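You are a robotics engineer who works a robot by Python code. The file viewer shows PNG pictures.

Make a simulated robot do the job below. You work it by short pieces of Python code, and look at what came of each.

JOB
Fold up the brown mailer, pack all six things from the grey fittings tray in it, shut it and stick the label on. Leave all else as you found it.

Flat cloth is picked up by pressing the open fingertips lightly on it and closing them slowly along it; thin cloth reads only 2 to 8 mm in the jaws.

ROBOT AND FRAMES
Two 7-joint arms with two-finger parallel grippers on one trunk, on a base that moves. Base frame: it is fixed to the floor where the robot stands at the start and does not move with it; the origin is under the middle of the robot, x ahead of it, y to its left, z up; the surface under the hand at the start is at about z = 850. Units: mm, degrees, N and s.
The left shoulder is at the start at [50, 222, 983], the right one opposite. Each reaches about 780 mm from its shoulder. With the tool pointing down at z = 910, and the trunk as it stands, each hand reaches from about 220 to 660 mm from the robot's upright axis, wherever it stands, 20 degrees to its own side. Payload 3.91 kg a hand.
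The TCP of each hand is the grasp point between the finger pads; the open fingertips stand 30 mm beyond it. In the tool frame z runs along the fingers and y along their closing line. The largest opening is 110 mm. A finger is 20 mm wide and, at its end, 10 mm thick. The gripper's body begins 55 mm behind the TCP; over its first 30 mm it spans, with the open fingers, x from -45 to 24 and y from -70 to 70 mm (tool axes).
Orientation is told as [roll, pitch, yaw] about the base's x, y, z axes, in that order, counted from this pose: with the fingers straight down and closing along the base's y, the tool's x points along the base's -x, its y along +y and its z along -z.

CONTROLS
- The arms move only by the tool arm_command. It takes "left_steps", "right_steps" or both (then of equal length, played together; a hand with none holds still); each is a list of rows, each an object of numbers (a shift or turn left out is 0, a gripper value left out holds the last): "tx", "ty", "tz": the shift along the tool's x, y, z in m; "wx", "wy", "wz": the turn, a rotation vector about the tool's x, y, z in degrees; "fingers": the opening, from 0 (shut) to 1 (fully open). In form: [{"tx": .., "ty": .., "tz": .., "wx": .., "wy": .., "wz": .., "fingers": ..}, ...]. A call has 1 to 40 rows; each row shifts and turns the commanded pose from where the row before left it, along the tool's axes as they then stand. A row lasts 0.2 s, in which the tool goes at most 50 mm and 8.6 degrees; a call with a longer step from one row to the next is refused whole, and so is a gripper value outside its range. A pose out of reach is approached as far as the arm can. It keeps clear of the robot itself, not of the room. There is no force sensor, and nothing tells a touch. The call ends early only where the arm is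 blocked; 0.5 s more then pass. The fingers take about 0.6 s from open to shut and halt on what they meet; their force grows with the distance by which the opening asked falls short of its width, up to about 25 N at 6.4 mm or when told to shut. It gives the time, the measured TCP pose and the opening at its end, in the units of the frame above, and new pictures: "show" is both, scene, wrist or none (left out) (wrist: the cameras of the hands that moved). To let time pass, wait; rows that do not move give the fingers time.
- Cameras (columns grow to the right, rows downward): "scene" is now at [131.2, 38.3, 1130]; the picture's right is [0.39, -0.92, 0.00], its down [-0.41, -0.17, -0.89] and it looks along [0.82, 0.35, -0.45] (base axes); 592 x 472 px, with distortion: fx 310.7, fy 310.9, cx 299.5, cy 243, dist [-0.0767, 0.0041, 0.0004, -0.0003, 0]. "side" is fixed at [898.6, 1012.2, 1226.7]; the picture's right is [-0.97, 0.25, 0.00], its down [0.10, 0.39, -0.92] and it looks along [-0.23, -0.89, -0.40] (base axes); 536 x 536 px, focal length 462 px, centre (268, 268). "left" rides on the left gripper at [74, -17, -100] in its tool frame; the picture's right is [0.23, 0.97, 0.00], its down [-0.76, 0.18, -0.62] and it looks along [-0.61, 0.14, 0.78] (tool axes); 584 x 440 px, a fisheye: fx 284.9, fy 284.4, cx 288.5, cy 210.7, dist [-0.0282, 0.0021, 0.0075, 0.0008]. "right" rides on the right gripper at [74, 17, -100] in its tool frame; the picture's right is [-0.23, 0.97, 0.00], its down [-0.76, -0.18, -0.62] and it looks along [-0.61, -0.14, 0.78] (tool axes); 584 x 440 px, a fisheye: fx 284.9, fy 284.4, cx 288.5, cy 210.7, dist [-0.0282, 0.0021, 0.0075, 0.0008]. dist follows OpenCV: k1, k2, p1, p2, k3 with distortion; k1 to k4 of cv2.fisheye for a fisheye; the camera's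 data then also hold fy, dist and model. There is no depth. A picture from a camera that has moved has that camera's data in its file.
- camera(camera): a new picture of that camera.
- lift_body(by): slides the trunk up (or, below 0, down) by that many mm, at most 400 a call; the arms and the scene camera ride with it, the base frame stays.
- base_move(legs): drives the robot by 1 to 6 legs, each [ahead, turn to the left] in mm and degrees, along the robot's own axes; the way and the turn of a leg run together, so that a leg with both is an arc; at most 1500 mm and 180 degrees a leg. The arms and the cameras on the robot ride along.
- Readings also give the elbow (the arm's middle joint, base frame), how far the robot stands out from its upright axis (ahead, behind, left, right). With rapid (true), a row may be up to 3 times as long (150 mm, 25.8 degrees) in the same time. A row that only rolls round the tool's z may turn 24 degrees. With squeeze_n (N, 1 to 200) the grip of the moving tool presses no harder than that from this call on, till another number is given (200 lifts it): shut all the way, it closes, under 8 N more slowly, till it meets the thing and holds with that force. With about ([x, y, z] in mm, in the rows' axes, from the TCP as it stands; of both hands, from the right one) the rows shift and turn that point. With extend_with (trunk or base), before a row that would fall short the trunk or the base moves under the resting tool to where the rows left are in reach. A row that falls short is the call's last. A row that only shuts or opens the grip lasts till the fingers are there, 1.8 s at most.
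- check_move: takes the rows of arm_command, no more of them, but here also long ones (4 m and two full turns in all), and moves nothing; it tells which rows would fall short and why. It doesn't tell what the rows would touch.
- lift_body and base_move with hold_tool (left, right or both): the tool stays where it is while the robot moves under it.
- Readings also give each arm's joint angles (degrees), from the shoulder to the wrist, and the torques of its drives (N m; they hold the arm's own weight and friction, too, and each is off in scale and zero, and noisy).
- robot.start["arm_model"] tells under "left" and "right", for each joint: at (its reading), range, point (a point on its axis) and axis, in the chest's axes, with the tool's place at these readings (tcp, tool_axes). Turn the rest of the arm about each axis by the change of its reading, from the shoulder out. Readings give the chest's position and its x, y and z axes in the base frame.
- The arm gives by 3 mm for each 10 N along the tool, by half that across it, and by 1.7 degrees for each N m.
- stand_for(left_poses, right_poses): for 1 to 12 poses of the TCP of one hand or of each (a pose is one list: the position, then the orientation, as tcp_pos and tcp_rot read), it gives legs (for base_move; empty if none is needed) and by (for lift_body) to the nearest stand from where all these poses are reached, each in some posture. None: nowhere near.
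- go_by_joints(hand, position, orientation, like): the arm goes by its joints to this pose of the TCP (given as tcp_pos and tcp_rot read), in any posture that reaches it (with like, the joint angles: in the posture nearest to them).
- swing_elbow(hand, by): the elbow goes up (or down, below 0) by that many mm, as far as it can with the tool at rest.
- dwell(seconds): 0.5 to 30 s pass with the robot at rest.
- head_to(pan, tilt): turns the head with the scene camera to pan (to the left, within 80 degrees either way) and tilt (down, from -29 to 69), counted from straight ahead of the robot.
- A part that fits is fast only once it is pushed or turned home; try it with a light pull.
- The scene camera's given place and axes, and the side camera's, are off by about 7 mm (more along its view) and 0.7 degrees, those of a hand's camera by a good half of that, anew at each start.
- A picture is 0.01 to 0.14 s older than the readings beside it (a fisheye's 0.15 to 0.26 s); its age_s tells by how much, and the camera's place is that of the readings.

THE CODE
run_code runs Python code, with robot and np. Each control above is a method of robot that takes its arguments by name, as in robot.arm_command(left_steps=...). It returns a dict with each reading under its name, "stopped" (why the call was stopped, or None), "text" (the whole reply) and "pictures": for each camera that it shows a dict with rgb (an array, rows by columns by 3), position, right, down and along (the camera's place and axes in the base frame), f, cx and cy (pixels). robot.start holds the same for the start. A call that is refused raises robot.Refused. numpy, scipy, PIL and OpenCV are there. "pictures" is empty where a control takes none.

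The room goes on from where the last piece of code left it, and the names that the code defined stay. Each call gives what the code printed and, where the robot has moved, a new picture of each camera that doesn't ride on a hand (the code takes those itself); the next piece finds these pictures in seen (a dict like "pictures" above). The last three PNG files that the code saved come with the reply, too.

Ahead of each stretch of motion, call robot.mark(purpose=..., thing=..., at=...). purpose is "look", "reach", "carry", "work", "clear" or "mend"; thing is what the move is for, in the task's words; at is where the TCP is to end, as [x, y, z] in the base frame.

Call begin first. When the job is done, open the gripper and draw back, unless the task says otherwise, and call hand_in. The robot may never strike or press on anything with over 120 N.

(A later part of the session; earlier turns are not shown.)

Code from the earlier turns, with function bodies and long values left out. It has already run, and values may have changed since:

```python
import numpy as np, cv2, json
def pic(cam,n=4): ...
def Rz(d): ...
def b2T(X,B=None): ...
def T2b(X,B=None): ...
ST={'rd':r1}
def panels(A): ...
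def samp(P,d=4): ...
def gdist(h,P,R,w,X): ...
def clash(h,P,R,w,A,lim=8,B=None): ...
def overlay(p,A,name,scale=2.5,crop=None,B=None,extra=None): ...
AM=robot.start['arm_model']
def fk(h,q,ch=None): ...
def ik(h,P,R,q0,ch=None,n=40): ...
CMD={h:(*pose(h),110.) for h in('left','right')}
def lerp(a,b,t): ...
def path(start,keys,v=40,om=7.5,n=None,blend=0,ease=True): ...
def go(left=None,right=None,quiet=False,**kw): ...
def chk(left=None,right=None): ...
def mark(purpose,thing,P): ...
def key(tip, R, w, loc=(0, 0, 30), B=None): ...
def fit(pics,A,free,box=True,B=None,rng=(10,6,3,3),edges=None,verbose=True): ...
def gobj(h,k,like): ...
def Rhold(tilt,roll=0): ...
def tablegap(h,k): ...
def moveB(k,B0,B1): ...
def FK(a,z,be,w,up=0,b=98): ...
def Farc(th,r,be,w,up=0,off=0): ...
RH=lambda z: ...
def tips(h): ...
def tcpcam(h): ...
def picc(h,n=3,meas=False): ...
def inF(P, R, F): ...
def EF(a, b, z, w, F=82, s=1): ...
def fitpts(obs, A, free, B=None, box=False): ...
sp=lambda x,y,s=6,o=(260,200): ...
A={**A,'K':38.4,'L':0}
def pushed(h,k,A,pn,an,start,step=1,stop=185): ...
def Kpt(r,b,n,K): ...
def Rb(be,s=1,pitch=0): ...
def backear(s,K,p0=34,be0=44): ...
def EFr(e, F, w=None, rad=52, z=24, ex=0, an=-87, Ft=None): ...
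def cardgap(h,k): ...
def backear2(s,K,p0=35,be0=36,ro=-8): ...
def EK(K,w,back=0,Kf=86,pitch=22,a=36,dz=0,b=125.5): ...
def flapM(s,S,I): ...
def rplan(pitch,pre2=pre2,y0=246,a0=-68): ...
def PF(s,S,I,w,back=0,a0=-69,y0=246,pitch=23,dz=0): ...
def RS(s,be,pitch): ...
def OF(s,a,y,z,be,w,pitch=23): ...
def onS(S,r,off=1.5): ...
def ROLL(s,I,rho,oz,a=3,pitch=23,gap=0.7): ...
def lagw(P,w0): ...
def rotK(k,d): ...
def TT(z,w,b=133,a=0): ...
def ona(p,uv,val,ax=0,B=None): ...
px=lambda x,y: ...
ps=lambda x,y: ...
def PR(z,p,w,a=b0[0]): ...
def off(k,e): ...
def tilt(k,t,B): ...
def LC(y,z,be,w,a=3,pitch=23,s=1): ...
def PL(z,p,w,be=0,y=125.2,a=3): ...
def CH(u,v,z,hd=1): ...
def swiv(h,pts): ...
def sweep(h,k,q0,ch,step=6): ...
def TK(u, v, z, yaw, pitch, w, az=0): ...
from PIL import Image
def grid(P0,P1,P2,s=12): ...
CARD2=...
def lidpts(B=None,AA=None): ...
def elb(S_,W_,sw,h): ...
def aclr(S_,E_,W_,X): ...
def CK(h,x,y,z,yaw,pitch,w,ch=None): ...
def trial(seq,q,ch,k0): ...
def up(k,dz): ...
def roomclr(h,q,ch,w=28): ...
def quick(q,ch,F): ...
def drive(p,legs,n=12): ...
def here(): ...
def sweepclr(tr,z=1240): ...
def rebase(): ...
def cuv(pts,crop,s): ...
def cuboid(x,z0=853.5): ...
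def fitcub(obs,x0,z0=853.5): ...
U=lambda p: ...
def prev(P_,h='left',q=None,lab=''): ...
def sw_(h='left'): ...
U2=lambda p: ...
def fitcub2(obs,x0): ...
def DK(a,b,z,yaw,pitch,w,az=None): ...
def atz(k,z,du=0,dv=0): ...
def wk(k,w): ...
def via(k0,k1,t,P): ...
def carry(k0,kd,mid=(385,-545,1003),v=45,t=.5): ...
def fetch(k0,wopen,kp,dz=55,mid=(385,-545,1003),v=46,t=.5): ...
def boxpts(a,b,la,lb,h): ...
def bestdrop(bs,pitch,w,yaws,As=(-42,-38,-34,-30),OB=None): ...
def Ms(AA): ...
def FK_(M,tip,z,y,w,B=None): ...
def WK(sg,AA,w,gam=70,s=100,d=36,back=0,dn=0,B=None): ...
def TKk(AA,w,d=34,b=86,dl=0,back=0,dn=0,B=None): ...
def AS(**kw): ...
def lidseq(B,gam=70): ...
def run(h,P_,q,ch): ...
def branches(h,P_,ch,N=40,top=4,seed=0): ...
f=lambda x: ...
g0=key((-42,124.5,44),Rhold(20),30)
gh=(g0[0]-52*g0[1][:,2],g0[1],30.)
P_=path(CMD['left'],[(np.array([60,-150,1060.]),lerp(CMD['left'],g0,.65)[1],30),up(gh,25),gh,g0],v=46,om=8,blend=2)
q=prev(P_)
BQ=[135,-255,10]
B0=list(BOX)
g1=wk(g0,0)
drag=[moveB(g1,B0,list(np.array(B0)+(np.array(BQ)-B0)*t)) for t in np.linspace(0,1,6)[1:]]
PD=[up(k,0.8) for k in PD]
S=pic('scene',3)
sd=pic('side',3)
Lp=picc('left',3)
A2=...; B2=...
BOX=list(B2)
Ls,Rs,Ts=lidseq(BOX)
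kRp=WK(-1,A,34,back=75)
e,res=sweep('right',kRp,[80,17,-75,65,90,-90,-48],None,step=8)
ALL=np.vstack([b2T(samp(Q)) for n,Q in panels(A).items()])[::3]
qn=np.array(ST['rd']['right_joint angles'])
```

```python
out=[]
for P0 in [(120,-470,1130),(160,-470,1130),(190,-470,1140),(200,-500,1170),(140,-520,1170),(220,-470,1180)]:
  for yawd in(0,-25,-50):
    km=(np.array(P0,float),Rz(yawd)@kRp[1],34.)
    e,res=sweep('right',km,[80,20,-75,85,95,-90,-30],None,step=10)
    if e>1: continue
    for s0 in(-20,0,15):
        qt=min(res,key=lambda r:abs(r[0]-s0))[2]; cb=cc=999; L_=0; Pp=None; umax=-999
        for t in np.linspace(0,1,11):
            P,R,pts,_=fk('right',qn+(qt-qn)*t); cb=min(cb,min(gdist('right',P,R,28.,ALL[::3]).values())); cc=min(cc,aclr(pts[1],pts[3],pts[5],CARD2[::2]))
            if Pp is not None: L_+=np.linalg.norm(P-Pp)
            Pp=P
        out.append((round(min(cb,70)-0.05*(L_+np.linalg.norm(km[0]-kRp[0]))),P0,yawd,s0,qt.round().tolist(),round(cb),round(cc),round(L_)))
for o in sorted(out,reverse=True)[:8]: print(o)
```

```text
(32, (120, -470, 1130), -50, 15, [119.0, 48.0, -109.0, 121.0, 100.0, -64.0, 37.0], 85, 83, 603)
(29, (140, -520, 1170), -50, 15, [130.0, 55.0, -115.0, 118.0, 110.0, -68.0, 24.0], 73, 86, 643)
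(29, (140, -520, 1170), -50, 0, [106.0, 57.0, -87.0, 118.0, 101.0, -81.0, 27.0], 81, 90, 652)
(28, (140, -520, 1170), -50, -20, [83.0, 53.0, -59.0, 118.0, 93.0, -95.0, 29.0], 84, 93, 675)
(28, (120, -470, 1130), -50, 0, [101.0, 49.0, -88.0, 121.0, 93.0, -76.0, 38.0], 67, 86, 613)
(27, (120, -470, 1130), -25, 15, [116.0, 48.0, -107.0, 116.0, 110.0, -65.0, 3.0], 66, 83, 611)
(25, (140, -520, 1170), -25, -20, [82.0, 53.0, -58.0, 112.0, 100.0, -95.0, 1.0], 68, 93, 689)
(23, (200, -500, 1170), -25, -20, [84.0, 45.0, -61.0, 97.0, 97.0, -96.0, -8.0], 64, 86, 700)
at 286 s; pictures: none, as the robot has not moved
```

```python
LP=lidpts(); WALLS=np.vstack([b2T(samp(panels(A)[n])) for n in('F','Sl','Sr','Il','Ir')])[::2]
kk=CMD['left']; k1=wk(kk,28); kLp=WK(1,A,34,back=60)
P_=[k1]+path(k1,[(kk[0]-55*kk[1][:,2],kk[1],28.),(b2T(np.array([0,185,235.])),lerp(kk,kLp,.55)[1],34.),WK(1,A,34,back=85),kLp],v=44,om=8,blend=2); prev(P_); print(chk(left=P_))
mark('reach',"lid's left wing",Ls[0][0]); go(left=P_)
km=(np.array([120,-470,1130.]),Rz(-50)@kRp[1],28.)
mark('reach',"lid's right wing",Rs[0][0]); gobj('right',km,[101,49,-88,121,93,-76,38])
kRp=WK(-1,A,34,back=60); PR_=path(CMD['right'],[(np.array([225,-455,1150.]),lerp(km,kRp,.8)[1],34.),kRp],v=44,om=8,blend=1); q=prev(PR_,'right'); print(run('right',path(kRp,[Rs[0]])+Rs,q,None)[1]); print(chk(right=PR_))
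```

```text
rows 15 e 0.1 arm-card 483 arm-lid 153 grip-card 442 grip-lid 27 grip-walls 7 marg 17 sw 3 [ 96.  27. -94.  34. 115. -97. -84.]
every row is in reach
left P [ 206.4  -59.6 1108. ] err [ 0.2 -1.9  0.6] [-0.  -0.2 -0. ] w 33.9 q [ 93.  27. -83.  35. 106. -99. -83.] elb [ -74.  -48. 1258.] card 658 tq [15.94, 0.38, 3.61, 0.67, 0.33, 0.04, 0.02]
right P [ -39.4 -392.9  987.6] err [ 0.4 -0.2  0.1] [0. 0. 0.] w 28.2 q [  24.   33.  -47.  128. -106.   75.  -57.] elb [ -45. -777. 1014.] card 162 tq [6.79, 1.59, 3.82, 3.98, 0.54, -0.71, 0.04]
t 289.4 chest [-300.  -459.  1240.1] stopped None
left P [ 206.3  -59.3 1107.7] err [ 0.1 -1.6  0.3] [ 0.1 -0.3  0.2] w 33.9 q [ 94.  27. -87.  35. 109. -98. -83.] elb [ -72.  -47. 1258.] card 657 tq [16.38, -0.42, 3.5, 0.34, 0.42, -0.03, 0.01]
right P [ 118.8 -468.6 1129.3] err [-1.2  1.4 -0.7] [0.  0.2 0.1] w 28.2 q [ 98.  49. -85. 121.  92. -78.  38.] elb [  58. -814. 1268.] card 213 tq [11.09, 0.67, 6.18, -0.59, -0.03, 0.11, 0.11]
t 295.1 chest [-299.1 -460.2 1237.9] stopped None
 rows 8 e 0.0 arm-card 118 arm-lid 152 grip-card 95 grip-lid 27 grip-walls 162 marg 26 sw -4 [ 93.  23. -85.  59. 107. -87. -49.]
e0 m10(q6) card87/115
every row is in reach
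at 295 s; pictures: scene, side
```

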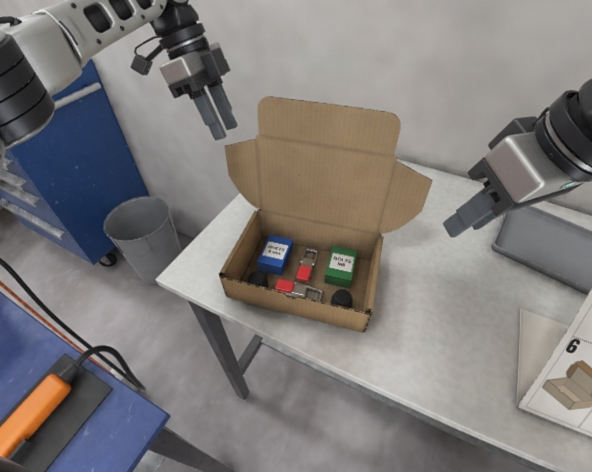

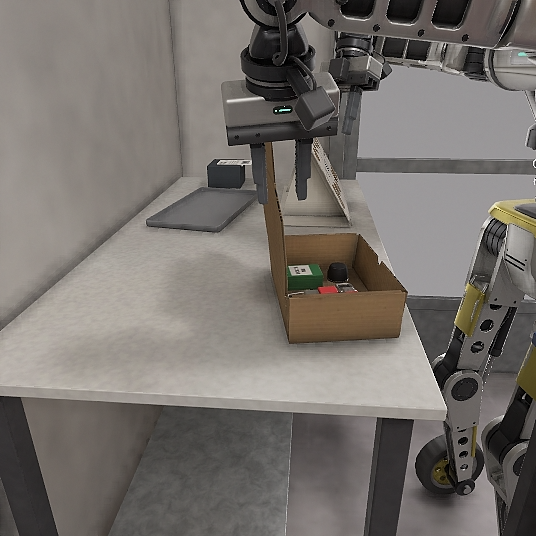

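```python
go(right=PR_)
Lp=picc('left',3); Rp=picc('right',3); S=pic('scene',3); sd=pic('side',3)
A2,B2=fit([S,Lp,Rp],A,['L'],rng=(4,3,2),edges={'T':[1,2,3,4,5,6,7],'Wl':[1,2,3,4,5,6],'Wr':[1,2,3,4,5,6],'F':[0]})
Image.fromarray(overlay(Lp,A2,None,2,B=B2)).save('l.png'); Image.fromarray(overlay(Rp,A2,None,2,B=B2)).save('r.png'); Image.fromarray(overlay(S,A2,None,3,(130,60,480,380),B=B2)).save('a.png')
```

```text
left P [ 206.3  -59.2 1107.7] err [ 0.  -1.5  0.3] [ 0.1 -0.3  0.2] w 33.9 q [ 94.  27. -87.  35. 109. -99. -83.] elb [ -73.  -50. 1256.] card 657 tq [16.44, -1.06, 3.51, 0.33, 0.42, -0.02, -0.02]
right P [ 274.5 -419.8 1108.8] err [ 0.1 -0.8  1.4] [ 0.1  0.1 -0. ] w 33.0 q [ 92.  23. -82.  58. 105. -89. -49.] elb [ 102. -684. 1247.] card 149 tq [16.27, 0.41, 5.68, 0.2, 0.47, -0.09, 0.06]
t 297.5 chest [-300.3 -459.6 1234.6] stopped None
fit box [ 137.3 -256.2   10.6] {'L': np.float64(-1.2)} n [162, 71, 74] med 0.29
at 297 s; pictures: scene, side, l.png, r.png, a.png
```

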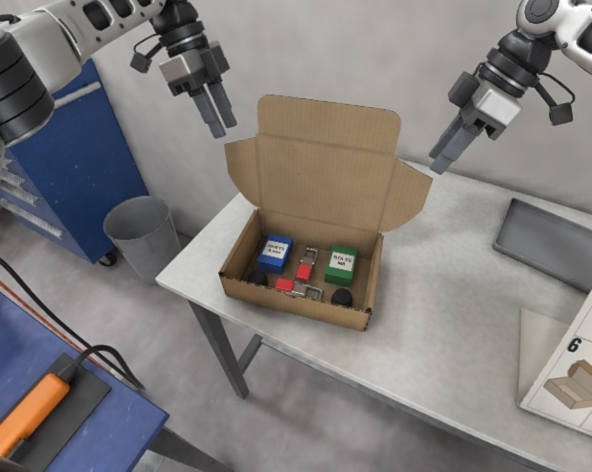

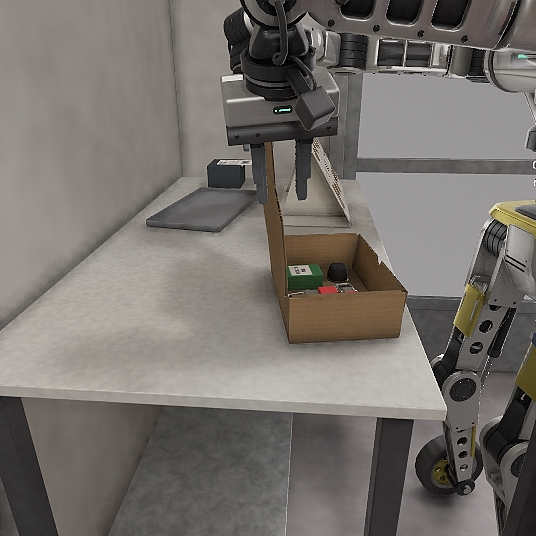

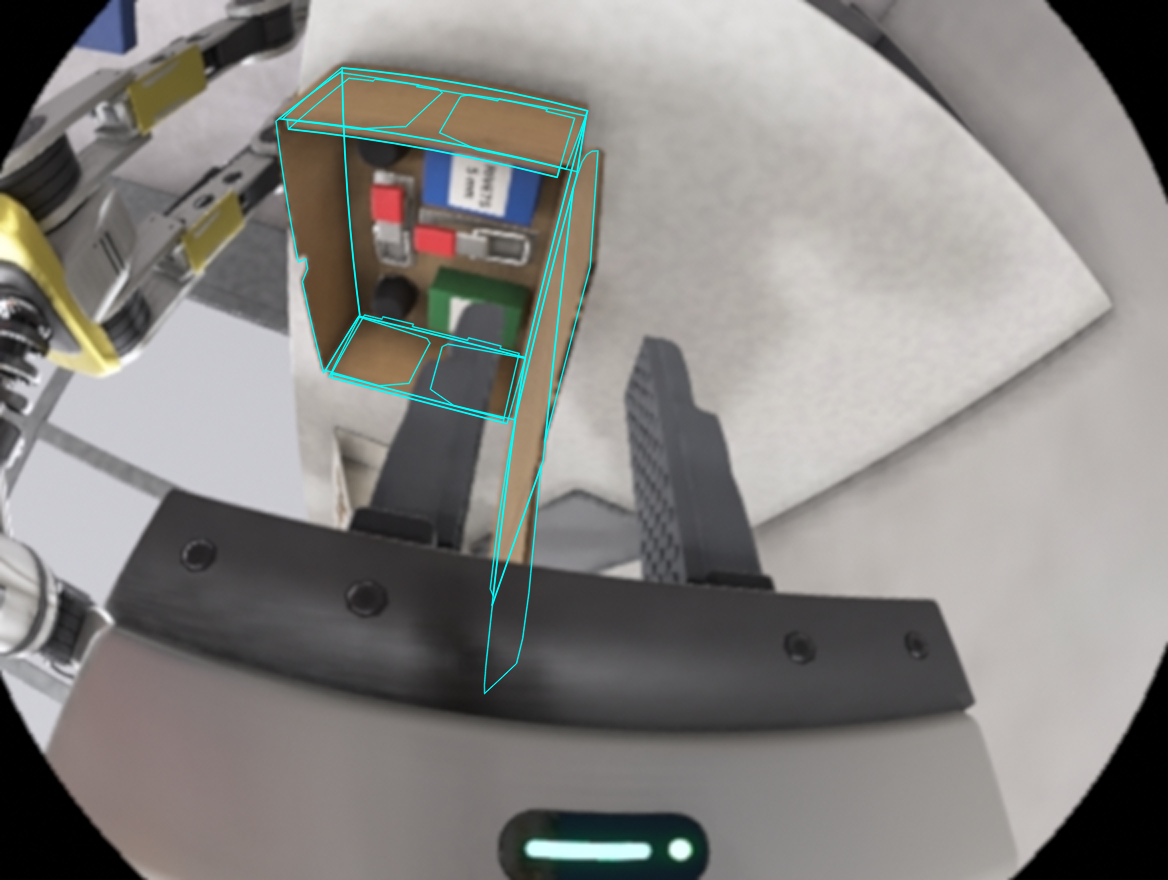

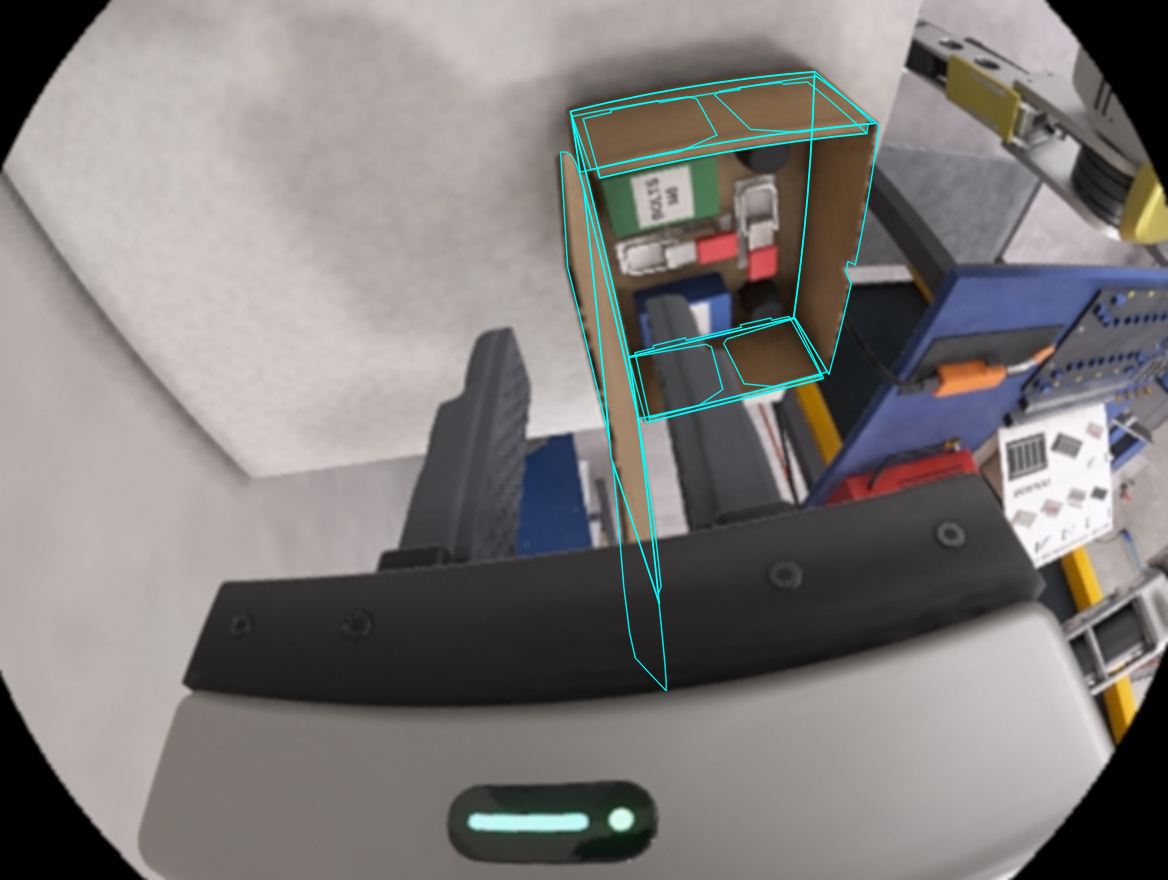

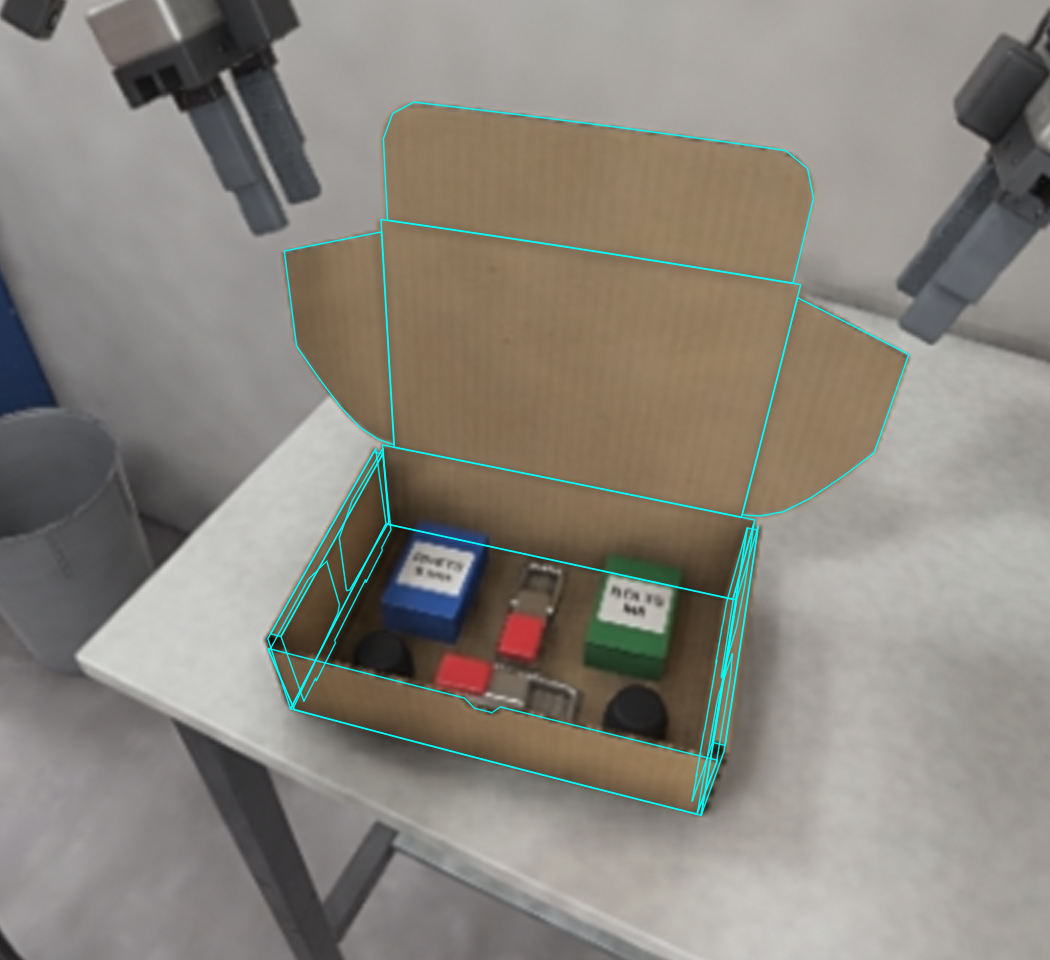

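```python
BOX=list(B2); A['L']=A2['L']
l0=WK(1,A,30); r0=WK(-1,A,30)
PL_=path(CMD['left'],[l0],v=30,n=3); PR_=path(CMD['right'],[r0],v=30,n=3)
go(left=PL_+[l0,wk(l0,0)],right=PR_+[r0,wk(r0,0)])
Ws=np.r_[3,np.linspace(10,90,12),95,97]
PL_=[WK(1,AS(Wl=W,Wr=W),0) for W in Ws]; PR_=[WK(-1,AS(Wl=W,Wr=W),0) for W in Ws]
print(chk(left=PL_,right=PR_)); print(clash('left',*PL_[-1],AS(Wl=97,Wr=97),20),clash('right',*PR_[-1],AS(Wl=97,Wr=97),20))
```

```text
left P [ 207.9  -78.6 1049.8] err [ 0.5 -1.7 -1.1] [-0.  -0.4 -0.1] w 1.8 q [ 88.  27. -86.  38. 107. -93. -81.] elb [ -71.  -48. 1228.] card 648 tq [16.45, 0.69, 3.72, 0.78, 0.49, -0.06, 0.04]
right P [ 267.1 -399.5 1051.1] err [-0.4 -1.6  0.2] [-0.1 -0.5 -0.2] w 2.2 q [ 85.  20. -82.  58. 102. -83. -48.] elb [ 101. -677. 1220.] card 124 tq [15.83, 0.88, 5.49, 1.7, 0.6, -0.17, 0.1]
t 299.0 chest [-300.4 -459.3 1241.5] stopped None
every row is in reach
['T/body:14', 'Wl/tip-:-0'] ['T/body:14', 'Wr/tip+:-0']
at 299 s; pictures: scene, side
```

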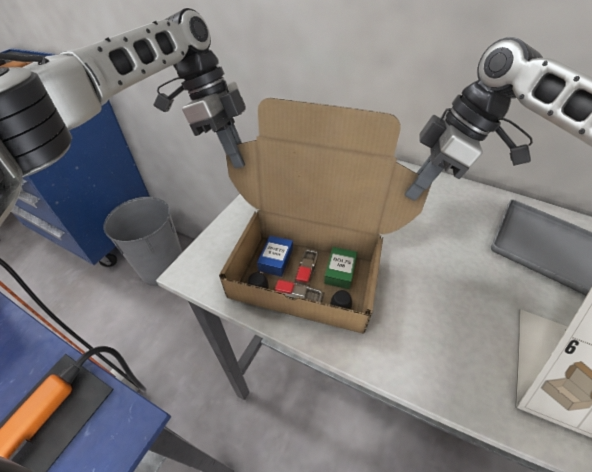

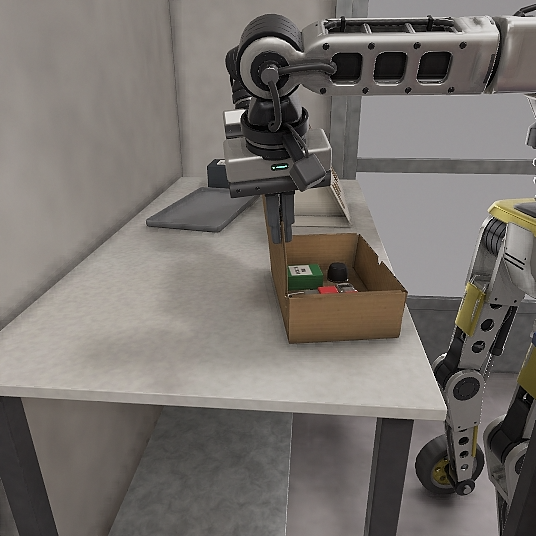

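```python
mark('work',"lid's two wings, folded inward",PL_[-1][0]); go(left=PL_,right=PR_)
A.update(Wl=96,Wr=96)
S=pic('scene',3); sd=pic('side',3); Lp=picc('left',3); Rp=picc('right',3)
Image.fromarray(overlay(Lp,A,None,2)).save('l.png'); Image.fromarray(overlay(Rp,A,None,2)).save('r.png'); Image.fromarray(overlay(S,A,None,3,(130,60,480,380))).save('a.png')
```

```text
left P [ 173.6 -137.9 1057. ] err [ 1.6 -1.5  1.2] [ 0.2 -0.2  0.3] w 1.8 q [ 96.  39. -98.  90.  82. -78.  55.] elb [-117.   -6. 1256.] card 524 tq [14.82, -2.63, 7.29, 0.73, 0.04, 0.38, 0.01]
right P [ 213.3 -355.5 1054.6] err [ 0.3 -0.2 -1.2] [-0.  -0.2 -0. ] w 2.2 q [ 96.  14. -97.  80.  82. -83.  78.] elb [ 100. -637. 1261.] card 179 tq [15.17, 0.44, 6.23, 0.31, 0.02, 0.19, 0.09]
t 302.6 chest [-299.  -458.6 1235.2] stopped None
at 303 s; pictures: scene, side, l.png, r.png, a.png
```

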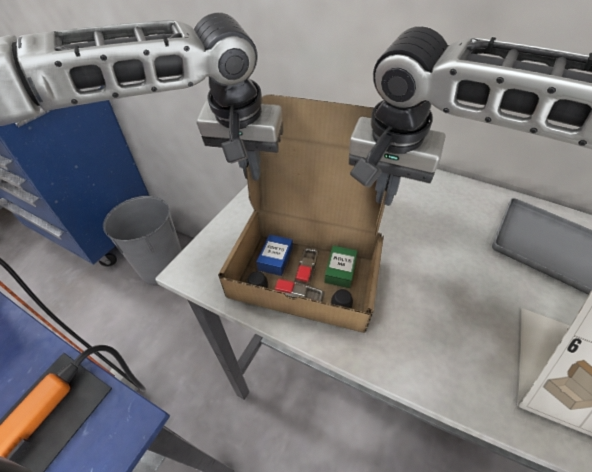

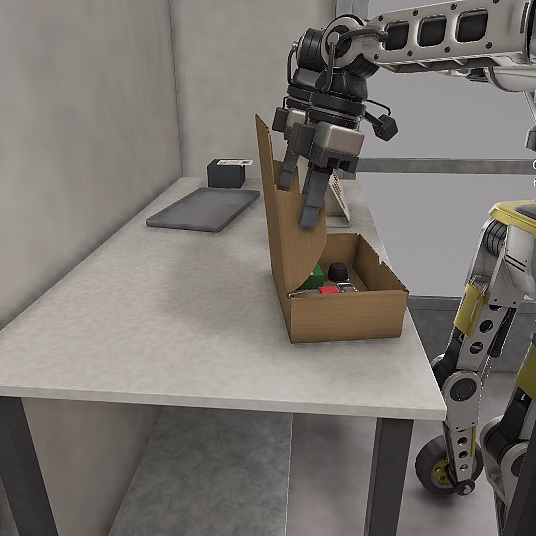

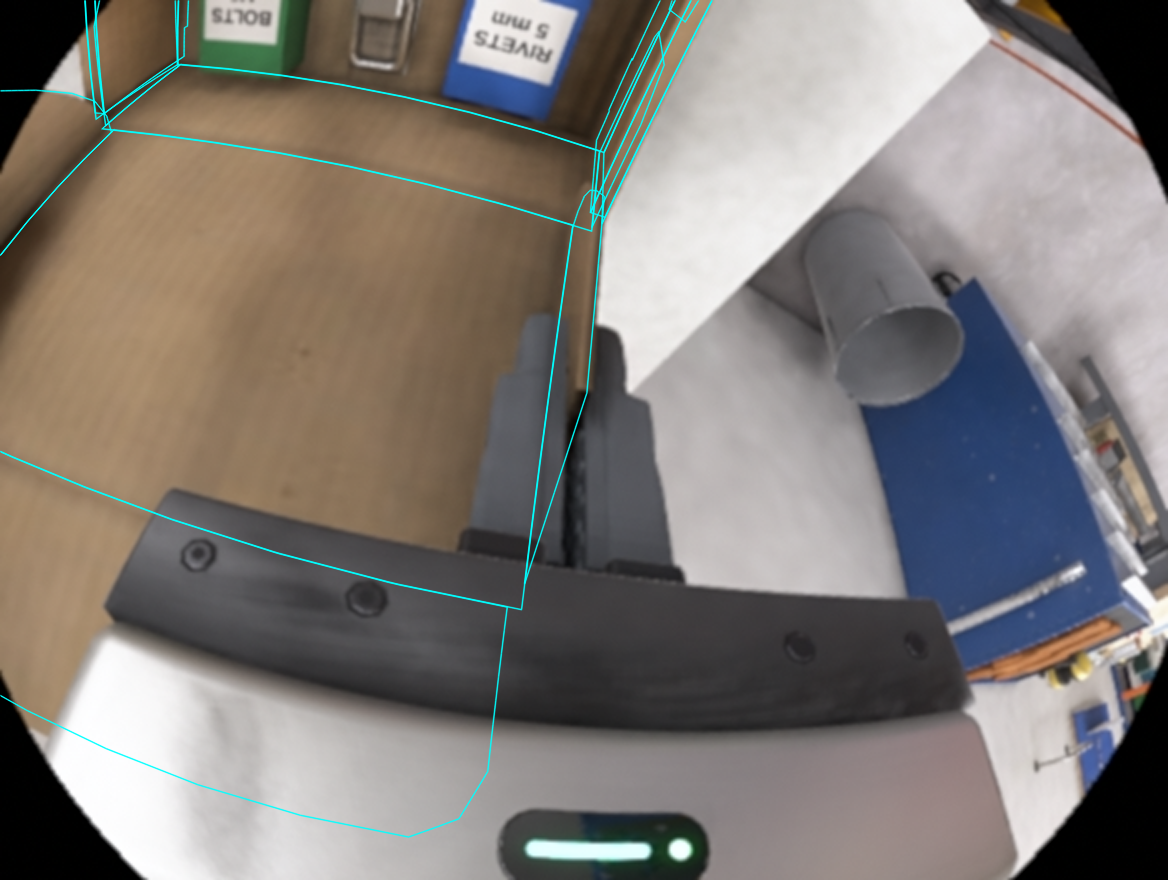

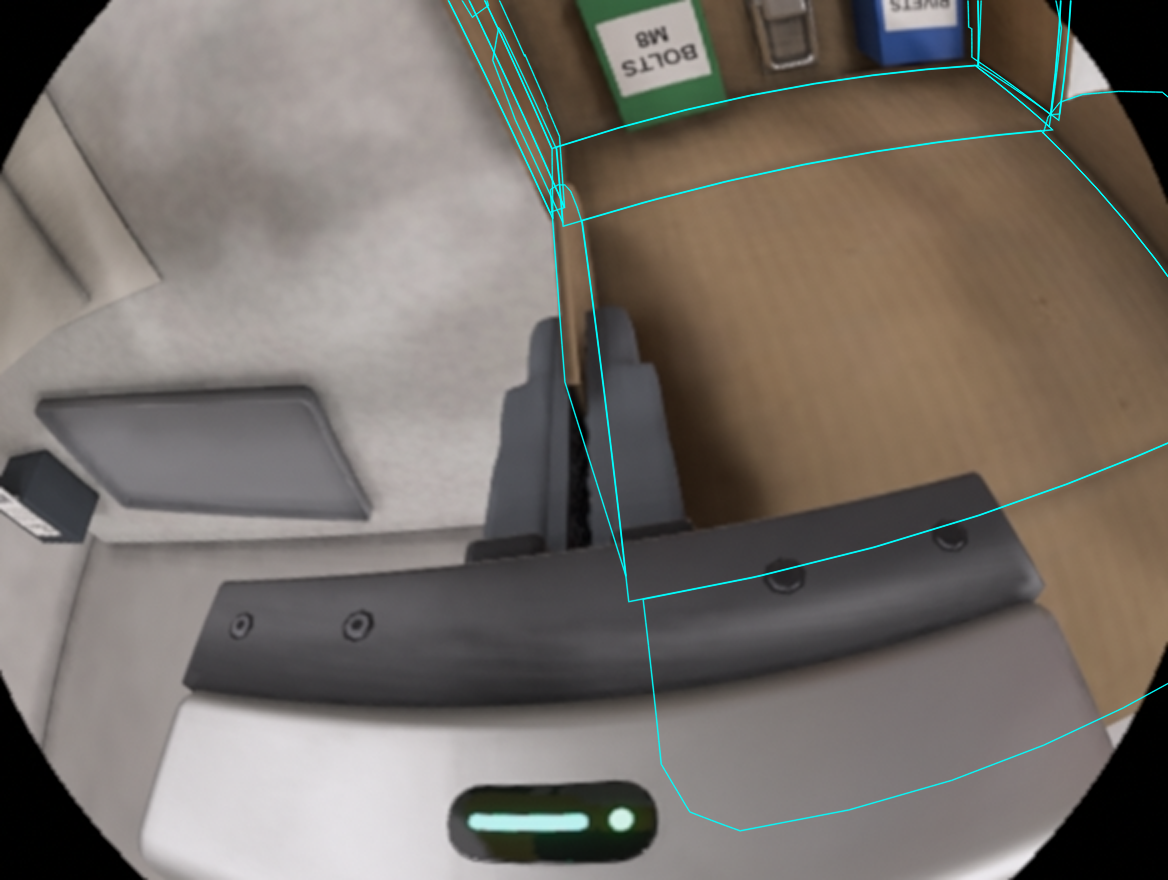

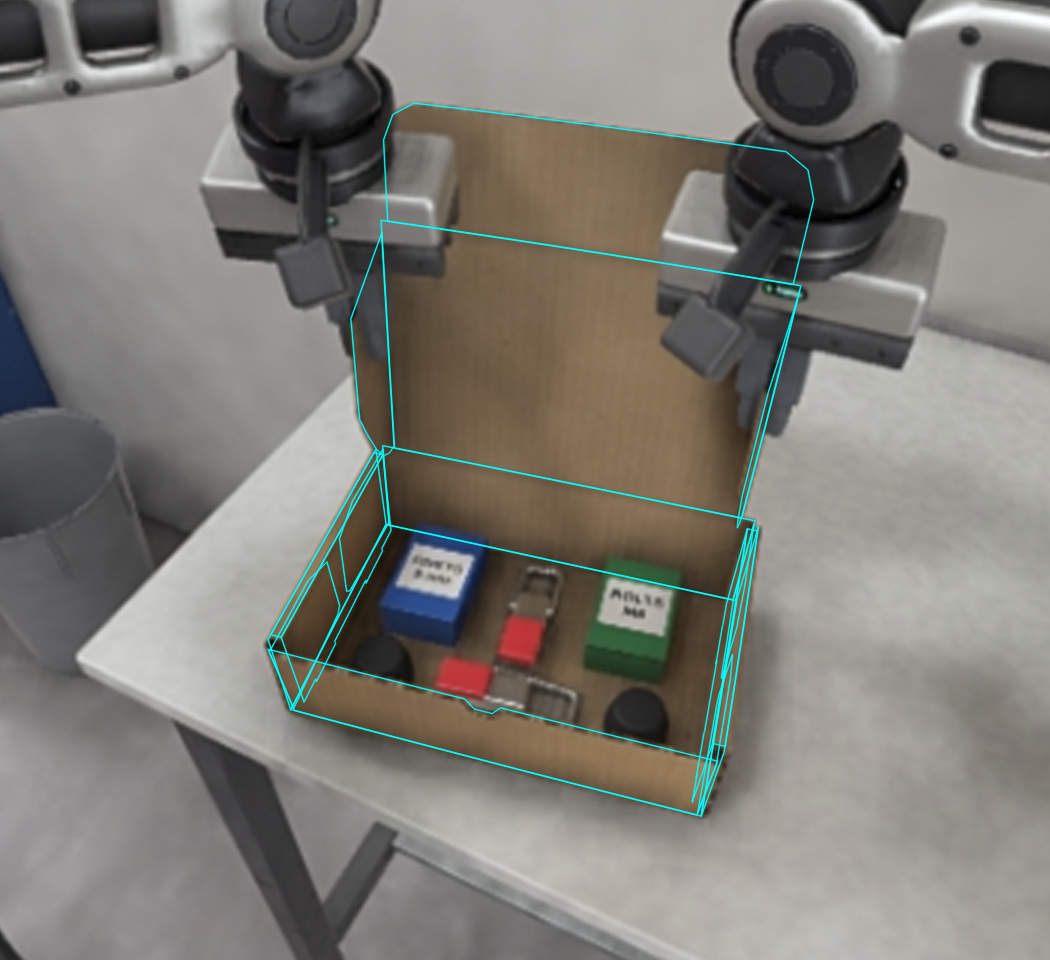

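```python
Lv=np.r_[1,np.linspace(6,50,9),54,56]; Wv=np.interp(Lv,[0,35,56],[97,97,93])
PL_=[WK(1,AS(Wl=W,Wr=W,L=L),0) for L,W in zip(Lv,Wv)]; PR_=[WK(-1,AS(Wl=W,Wr=W,L=L),0) for L,W in zip(Lv,Wv)]
t=chk(left=PL_,right=PR_); print(t); AE=AS(Wl=93,Wr=93,L=56); print(clash('left',*PL_[-1],AE,25),clash('right',*PR_[-1],AE,25),tablegap('left',PL_[-1]),tablegap('right',PR_[-1])); print(run('left',PL_,ST['rd']['left_joint angles'],None)[:2],run('right',PR_,ST['rd']['right_joint angles'],None)[:2])
if t.startswith('every'):
    mark('work','lid, tipped forward with its wings going inside',PL_[-1][0]); go(left=PL_,right=PR_); A.update(AE)
    S=pic('scene',3); sd=pic('side',3); Lp=picc('left',3); Rp=picc('right',3)
    Image.fromarray(np.hstack([overlay(Lp,A,None,1.5),overlay(Rp,A,None,1.5)])).save('l.png'); Image.fromarray(overlay(sd,A,None,4,(250,130,470,360))).save('b.png'); Image.fromarray(overlay(S,A,None,3,(130,100,480,400))).save('a.png')
```

```text
every row is in reach
['T/body:19', 'Wl/fin+:-0', 'Sl/tip+:24', 'Rl/tip+:24', 'Il/tip+:24'] ['T/body:19', 'Wr/tip-:-0', 'Sr/tip-:24', 'Rr/tip-:24', 'Ir/tip-:24'] 52.2 41.6
(array([  61.3,   58.8, -107.7,  127.4,  -26.9,  -70.7,  109.7]), 'e0 m13(q4) low179') (array([  81.1,    6.1, -126.4,  113.5,    7.6, -106.4,  132.2]), 'e0 m9(q6) card90/204')
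left P [  76.4 -151.7  969.3] err [ 0.  -0.7  1.5] [ 0.3 -0.8 -0.1] w 1.8 q [  66.   57. -113.  127.  -28.  -72.  113.] elb [-218.   40. 1159.] card 519 tq [7.58, 3.69, 4.02, 1.95, -0.47, -0.09, 0.07]
right P [ 118.  -377.3  968.2] err [-0.6 -1.   0.4] [0.1 0.  0.1] w 2.2 q [  85.    2. -131.  113.   12. -105.  138.] elb [  91. -587. 1202.] card 163 tq [10.47, -0.1, 4.4, 1.66, -0.34, -0.69, 0.11]
t 305.5 chest [-301.1 -458.7 1239.5] stopped None
at 305 s; pictures: scene, side, l.png, b.png, a.png
```

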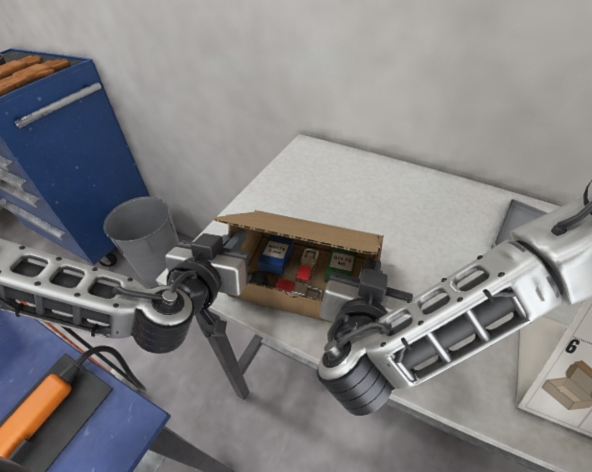

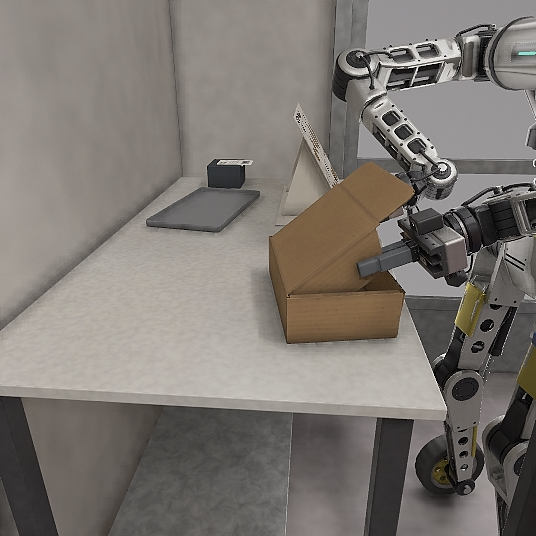

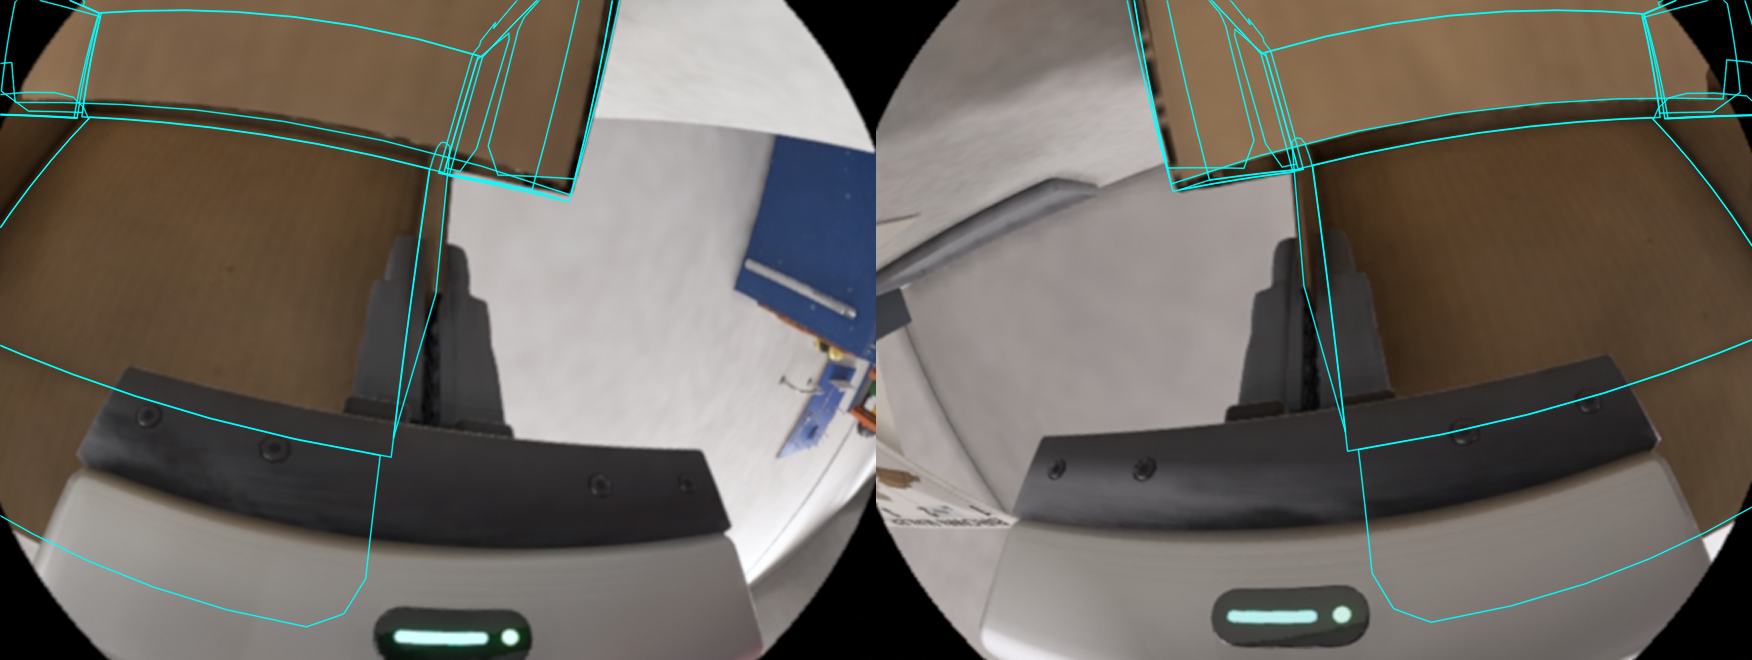

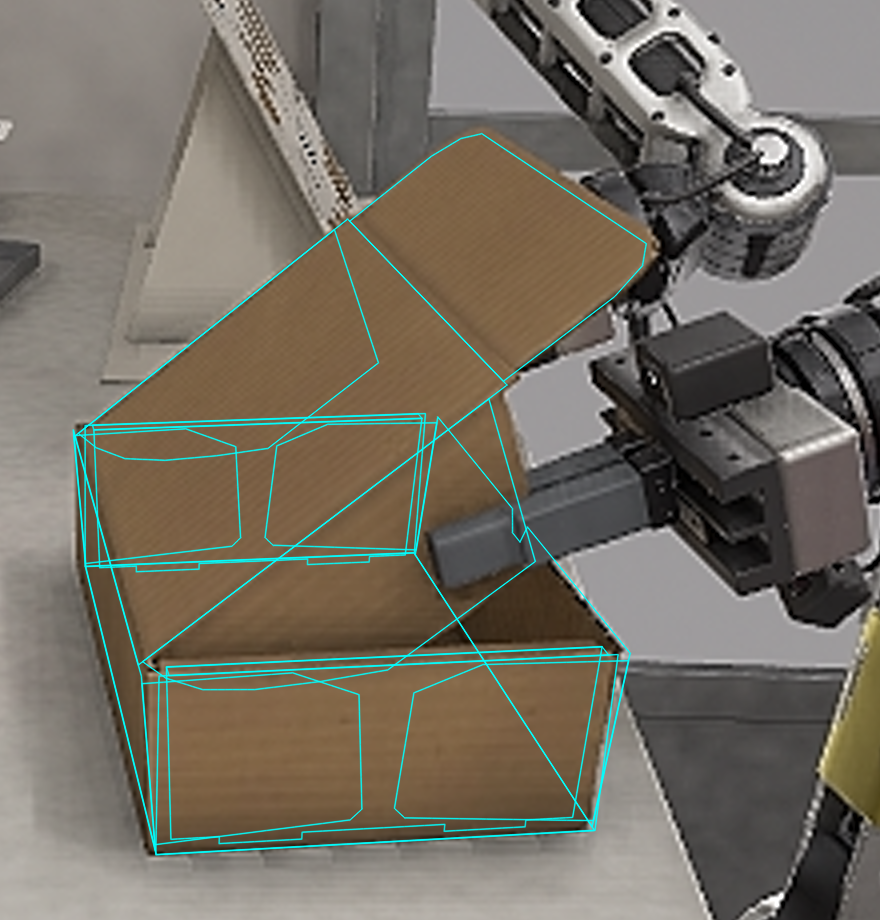

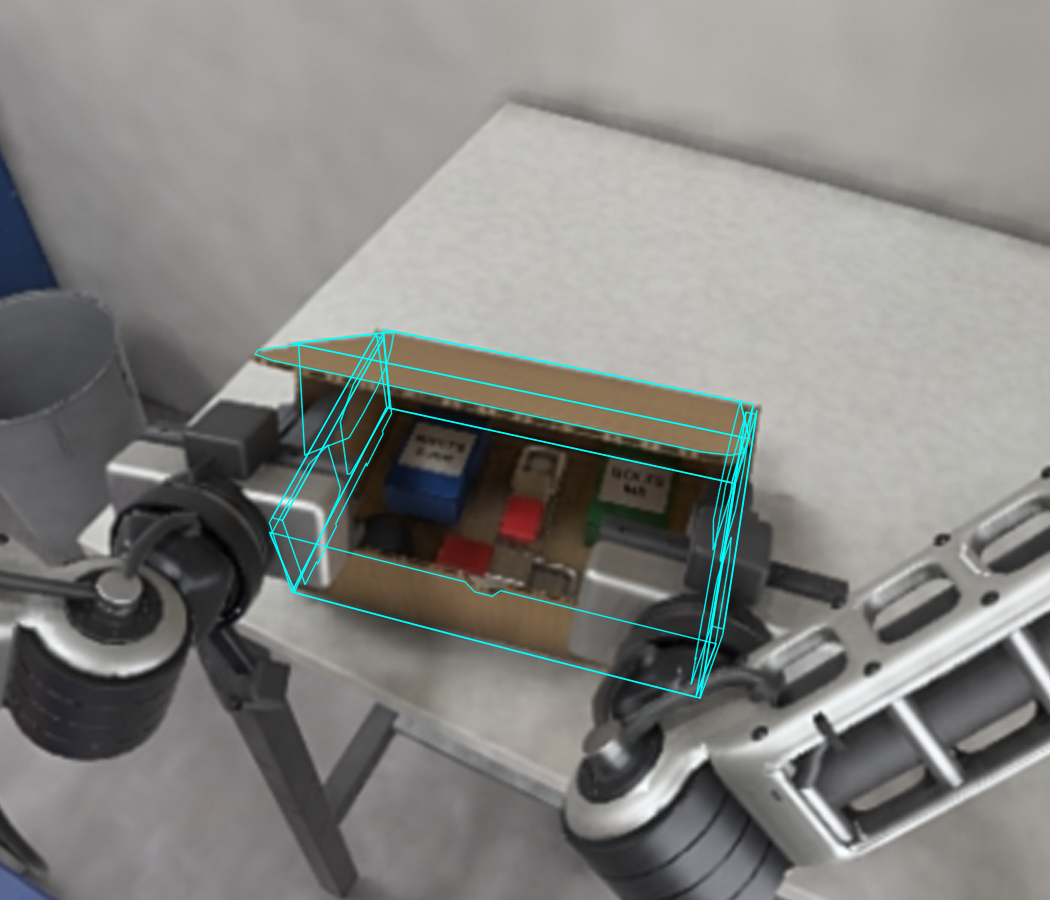

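```python
A2,B2=fit([S,sd],AS(Wl=89,Wr=89),['L','K'],rng=(3,2,2),edges={'T':[1,2,3,4,5,6,7],'L':[1,3],'F':[0],'Sl':[0]})
AH=AS(Wl=90,Wr=90)
def jpath(h,qs,ws,v=44,om=8,n=30,blend=2):
    Q=[np.r_[q,w] for q,w in zip(qs,ws)]
    for it in range(blend):
        N=[Q[0]]
        for i in range(len(Q)-1):
            if i>0:N.append(.75*Q[i]+.25*Q[i+1])
            if i<len(Q)-2:N.append(.25*Q[i]+.75*Q[i+1])
        Q=N+[Q[-1]]
    K=[]
    for i in range(len(Q)-1):
        for t in np.linspace(0,1,6)[:-1]:
            x=Q[i]+(Q[i+1]-Q[i])*t; P,R,_,_=fk(h,x[:7]); K.append((P,R,x[7]))
    P,R,_,_=fk(h,Q[-1][:7]); K.append((P,R,Q[-1][7])); return K
ALL=np.vstack([b2T(samp(Q)) for n,Q in panels(AH).items()])[::2]
qn=np.array(ST['rd']['left_joint angles'])
ka=WK(1,AS(Wl=90,Wr=90),24,back=52); qa,e,_=ik('left',ka[0],ka[1],qn); print(qa.round(),e)
kb_=TKk(AH,30,back=45); e,res=sweep('left',kb_,[58,63,-82,84,-6,72,17],None,step=8); print([(round(r[0]),r[2].round().tolist()) for r in res if -20<r[0]<30][::3])
qb=min(res,key=lambda r:abs(r[0]-8))[2]
for t in np.linspace(0,1,9):
    P,R,pts,_=fk('left',qa+(qb-qa)*t); d=gdist('left',P,R,28.,ALL); n=min(d,key=d.get); print(T2b(P).round(),n,round(d[n]),tablegap('left',(P,R,28.)),pts[3].round(),pts[5].round())
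```

```text
fit box [ 140.5 -256.1   11.1] {'L': np.float64(49.3), 'K': np.float64(91.1)} n [84, 116] med 0.44
[  63.   64. -115.  136.  -32.  -75.  108.] 0.04415273841168275
[(-20, [29.0, 54.0, -34.0, 76.0, -29.0, 87.0, 32.0]), (-8, [38.0, 60.0, -52.0, 76.0, -19.0, 84.0, 25.0]), (2, [50.0, 63.0, -70.0, 76.0, -11.0, 82.0, 19.0]), (15, [66.0, 64.0, -94.0, 76.0, -0.0, 81.0, 11.0]), (24, [78.0, 63.0, -112.0, 76.0, 8.0, 82.0, 6.0])]
[-90. 117. 134.] tip- 19 99.3 [-251.   52. 1164.] [-149. -191. 1046.]
[-64.  97. 108.] tip+ -4 77.7 [-251.   51. 1163.] [-118. -169. 1033.]
[-44.  84.  89.] fin+ -4 49.5 [-251.   51. 1161.] [ -87. -143. 1024.]
[-32.  77.  81.] fin+ -8 29.1 [-252.   51. 1160.] [ -59. -113. 1020.]
[-26.  77.  83.] body -9 18.3 [-252.   50. 1159.] [ -35.  -79. 1019.]
[-26.  85.  98.] fin+ -7 23.7 [-252.   50. 1158.] [ -15.  -43. 1022.]
[-31. 100. 124.] fin+ -7 37.0 [-253.   50. 1156.] [   0.   -4. 1028.]
[-43. 126. 157.] tip+ -5 59.4 [-254.   50. 1155.] [   9.   36. 1036.]
[-62. 161. 195.] tip- 23 92.3 [-254.   49. 1154.] [  11.   77. 1045.]
at 305 s; pictures: none, as the robot has not moved
```

```python
BOX=list(B2); A.update(K=90.5,L=50.2,Wl=90,Wr=90); AH=dict(A)
ALL=np.vstack([b2T(samp(Q)) for n,Q in panels(AH).items()])[::2]
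kk=CMD['left']; print('hand vs model',(kk[0]-WK(1,AS(Wl=93),0)[0]).round(1))
k1=(kk[0]+Rz(BOX[2])@np.array([0,3,0.]),kk[1],20.); ka=(k1[0]-50*kk[1][:,2],kk[1],22.); kb_=TKk(AH,30,back=42)
def tryp(h,P_,q=None,show=False):
    q=np.array(ST['rd'][h+'_joint angles']) if q is None else q; rg=np.array(AM[h]['range']); Q=[q]; me=0; mc=999; tg=999; ac=999
    for k in P_:
        q,e,pts=ik(h,k[0],k[1],q); Q.append(q); me=max(me,e); d=gdist(h,*k,ALL); n=min(d,key=d.get); mc=min(mc,d[n]); tg=min(tg,tablegap(h,k)); ac=min(ac,aclr(pts[1],pts[3],pts[5],CARD2))
        if show: print(T2b(k[0]).round(),q.round(),n,round(d[n]),pts[3].round(),pts[5].round())
    Q=np.array(Q); print('n',len(P_),'e',round(me,1),'clr',round(mc),'table',round(tg),'card',round(ac),'marg',round(np.minimum(Q-rg[:,0],rg[:,1]-Q).min()),'step',np.abs(np.diff(Q,axis=0)).max(0).round(),Q[-1].round()); return q
for tt in(0,1):
  for P1,P2,P3 in [((-105,175,150),(-100,200,165),(-80,195,185))]:
    if tt==0: Rs_=[lerp(ka,kb_,t)[1] for t in(.1,.45,.8)]
    else: Rs_=[fk('left',qa+(qb-qa)*t)[1] for t in(.1,.45,.8)]
    ks=[ka]+[(b2T(np.array(P,float)),R,28.) for P,R in zip((P1,P2,P3),Rs_)]+[kb_]
    P_=path(k1,ks,v=42,om=8,blend=2); tryp('left',P_[2:],show=True)
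```

```text
hand vs model [ 4.   1.7 -1.4]
[-102.  165.  148.] [  62.   80. -116.  135.  -50.  -56.  117.] tip- 33 [-327.   64. 1200.] [-176. -124. 1042.]
[-103.  178.  153.] [  61.   85. -115.  131.  -64.  -47.  126.] tip- 43 [-350.   63. 1211.] [-182.  -93. 1035.]
[-103.  185.  156.] [  61.   87. -114.  127.  -80.  -42.  137.] tip- 50 [-360.   62. 1217.] [-183.  -65. 1028.]
[-102.  191.  159.] [  61.   88. -113.  122.  -97.  -41.  149.] tip- 55 [-364.   61. 1219.] [-179.  -40. 1021.]
[-100.  194.  163.] [  62.   88. -112.  117. -112.  -42.  160.] tip- 56 [-363.   62. 1219.] [-172.  -16. 1016.]
[-98. 197. 166.] [  66.   87. -115.  112. -125.  -45.  169.] tip- 57 [-357.   63. 1218.] [-161.    7. 1013.]
[-95. 198. 170.] [  95.   83. -145.  107. -130.  -52.  170.] tip- 57 [-334.   66. 1228.] [-145.   28. 1013.]
[-91. 198. 174.] [  97.   79. -145.  102. -136.  -58.  170.] tip- 56 [-316.   67. 1231.] [-125.   46. 1016.]
[-87. 197. 178.] [  97.   75. -145.   97. -141.  -64.  170.] tip- 54 [-295.   67. 1235.] [-102.   61. 1021.]
[-83. 194. 182.] [  98.   71. -145.   92. -144.  -70.  170.] tip- 51 [-273.   65. 1238.] [ -78.   72. 1026.]
[-79. 188. 186.] [  98.   67. -145.   87. -147.  -75.  170.] tip- 45 [-251.   62. 1241.] [ -53.   78. 1032.]
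[-75. 178. 190.] [  98.   62. -145.   83. -150.  -79.  170.] tip- 37 [-229.   56. 1245.] [ -28.   79. 1039.]
[-70. 165. 194.] [  98.   58. -145.   80. -153.  -82.  170.] tip- 26 [-207.   49. 1248.] [  -2.   74. 1046.]
[-68. 158. 196.] [  99.   55. -145.   79. -154.  -84.  170.] tip+ 21 [-196.   45. 1250.] [  11.   70. 1050.]
n 14 e 34.3 clr 21 table 59 card 558 marg 2 step [29. 23. 30.  8. 22. 16. 12.] [  99.   55. -145.   79. -154.  -84.  170.]
[-100.  158.  145.] [  67.   80. -116.  138.  -35.  -53.  104.] tip- 27 [-323.   65. 1205.] [-165. -132. 1064.]
[-103.  172.  150.] [  69.   87. -115.  136.  -37.  -39.  101.] tip- 39 [-356.   63. 1219.] [-169. -101. 1071.]
[-103.  180.  154.] [  71.   91. -114.  134.  -40.  -26.  100.] tip- 46 [-376.   59. 1228.] [-169.  -74. 1078.]
[-103.  186.  157.] [  73.   94. -112.  131.  -46.  -14.  103.] tip- 52 [-388.   56. 1233.] [-164.  -49. 1084.]
[-102.  191.  160.] [  88.   96. -123.  127.  -82.   -3.  134.] tip- 58 [-397.   54. 1229.] [-157.  -27. 1089.]
[-100.  194.  163.] [ -22.  105.  -22.  123. -113.  -20.  170.] tip- 62 [-340.   60. 1298.] [-148.   -5. 1093.]
[-98. 197. 166.] [ -43.  132.  -19.  119. -101.  -49.  166.] tip- 65 [-226.   25. 1369.] [-137.   15. 1094.]
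[-95. 198. 170.] [ -48.  139.  -20.  114. -105.  -60.  168.] tip- 66 [-191.    8. 1373.] [-124.   33. 1094.]
[-92. 198. 173.] [ -51.  140.  -20.  109. -110.  -66.  169.] tip+ 63 [-178.    4. 1368.] [-110.   49. 1091.]
[-88. 197. 177.] [ -54.  141.  -18.  103. -115.  -71.  169.] tip+ 59 [-169.    4. 1359.] [ -94.   63. 1087.]
[-84. 195. 181.] [ -57.  141.  -15.   98. -119.  -76.  169.] tip+ 53 [-163.    5. 1348.] [ -77.   74. 1081.]
[-80. 190. 184.] [ -60.  140.  -11.   93. -124.  -81.  168.] tip+ 47 [-158.    7. 1336.] [ -59.   81. 1076.]
[-77. 183. 188.] [ -63.  140.   -6.   88. -127.  -84.  166.] tip+ 40 [-155.   10. 1323.] [ -41.   83. 1068.]
[-73. 174. 191.] [ -64.  138.   -0.   85. -131.  -87.  164.] tip+ 31 [-158.   13. 1319.] [ -14.   83. 1078.]
[-70. 163. 195.] [ -64.  142.    0.   81. -129.  -94.  158.] tip+ 24 [-141.    0. 1325.] [  12.   79. 1094.]
[-68. 158. 196.] [ -64.  144.    0.   80. -128.  -97.  155.] tip- 21 [-134.   -6. 1328.] [  25.   77. 1101.]
n 16 e 62.7 clr 21 table 90 card 553 marg 2 step [110.  27. 101.  11.  35.  30.  36.] [ -64.  144.    0.   80. -128.  -97.  155.]
at 305 s; pictures: none, as the robot has not moved
```

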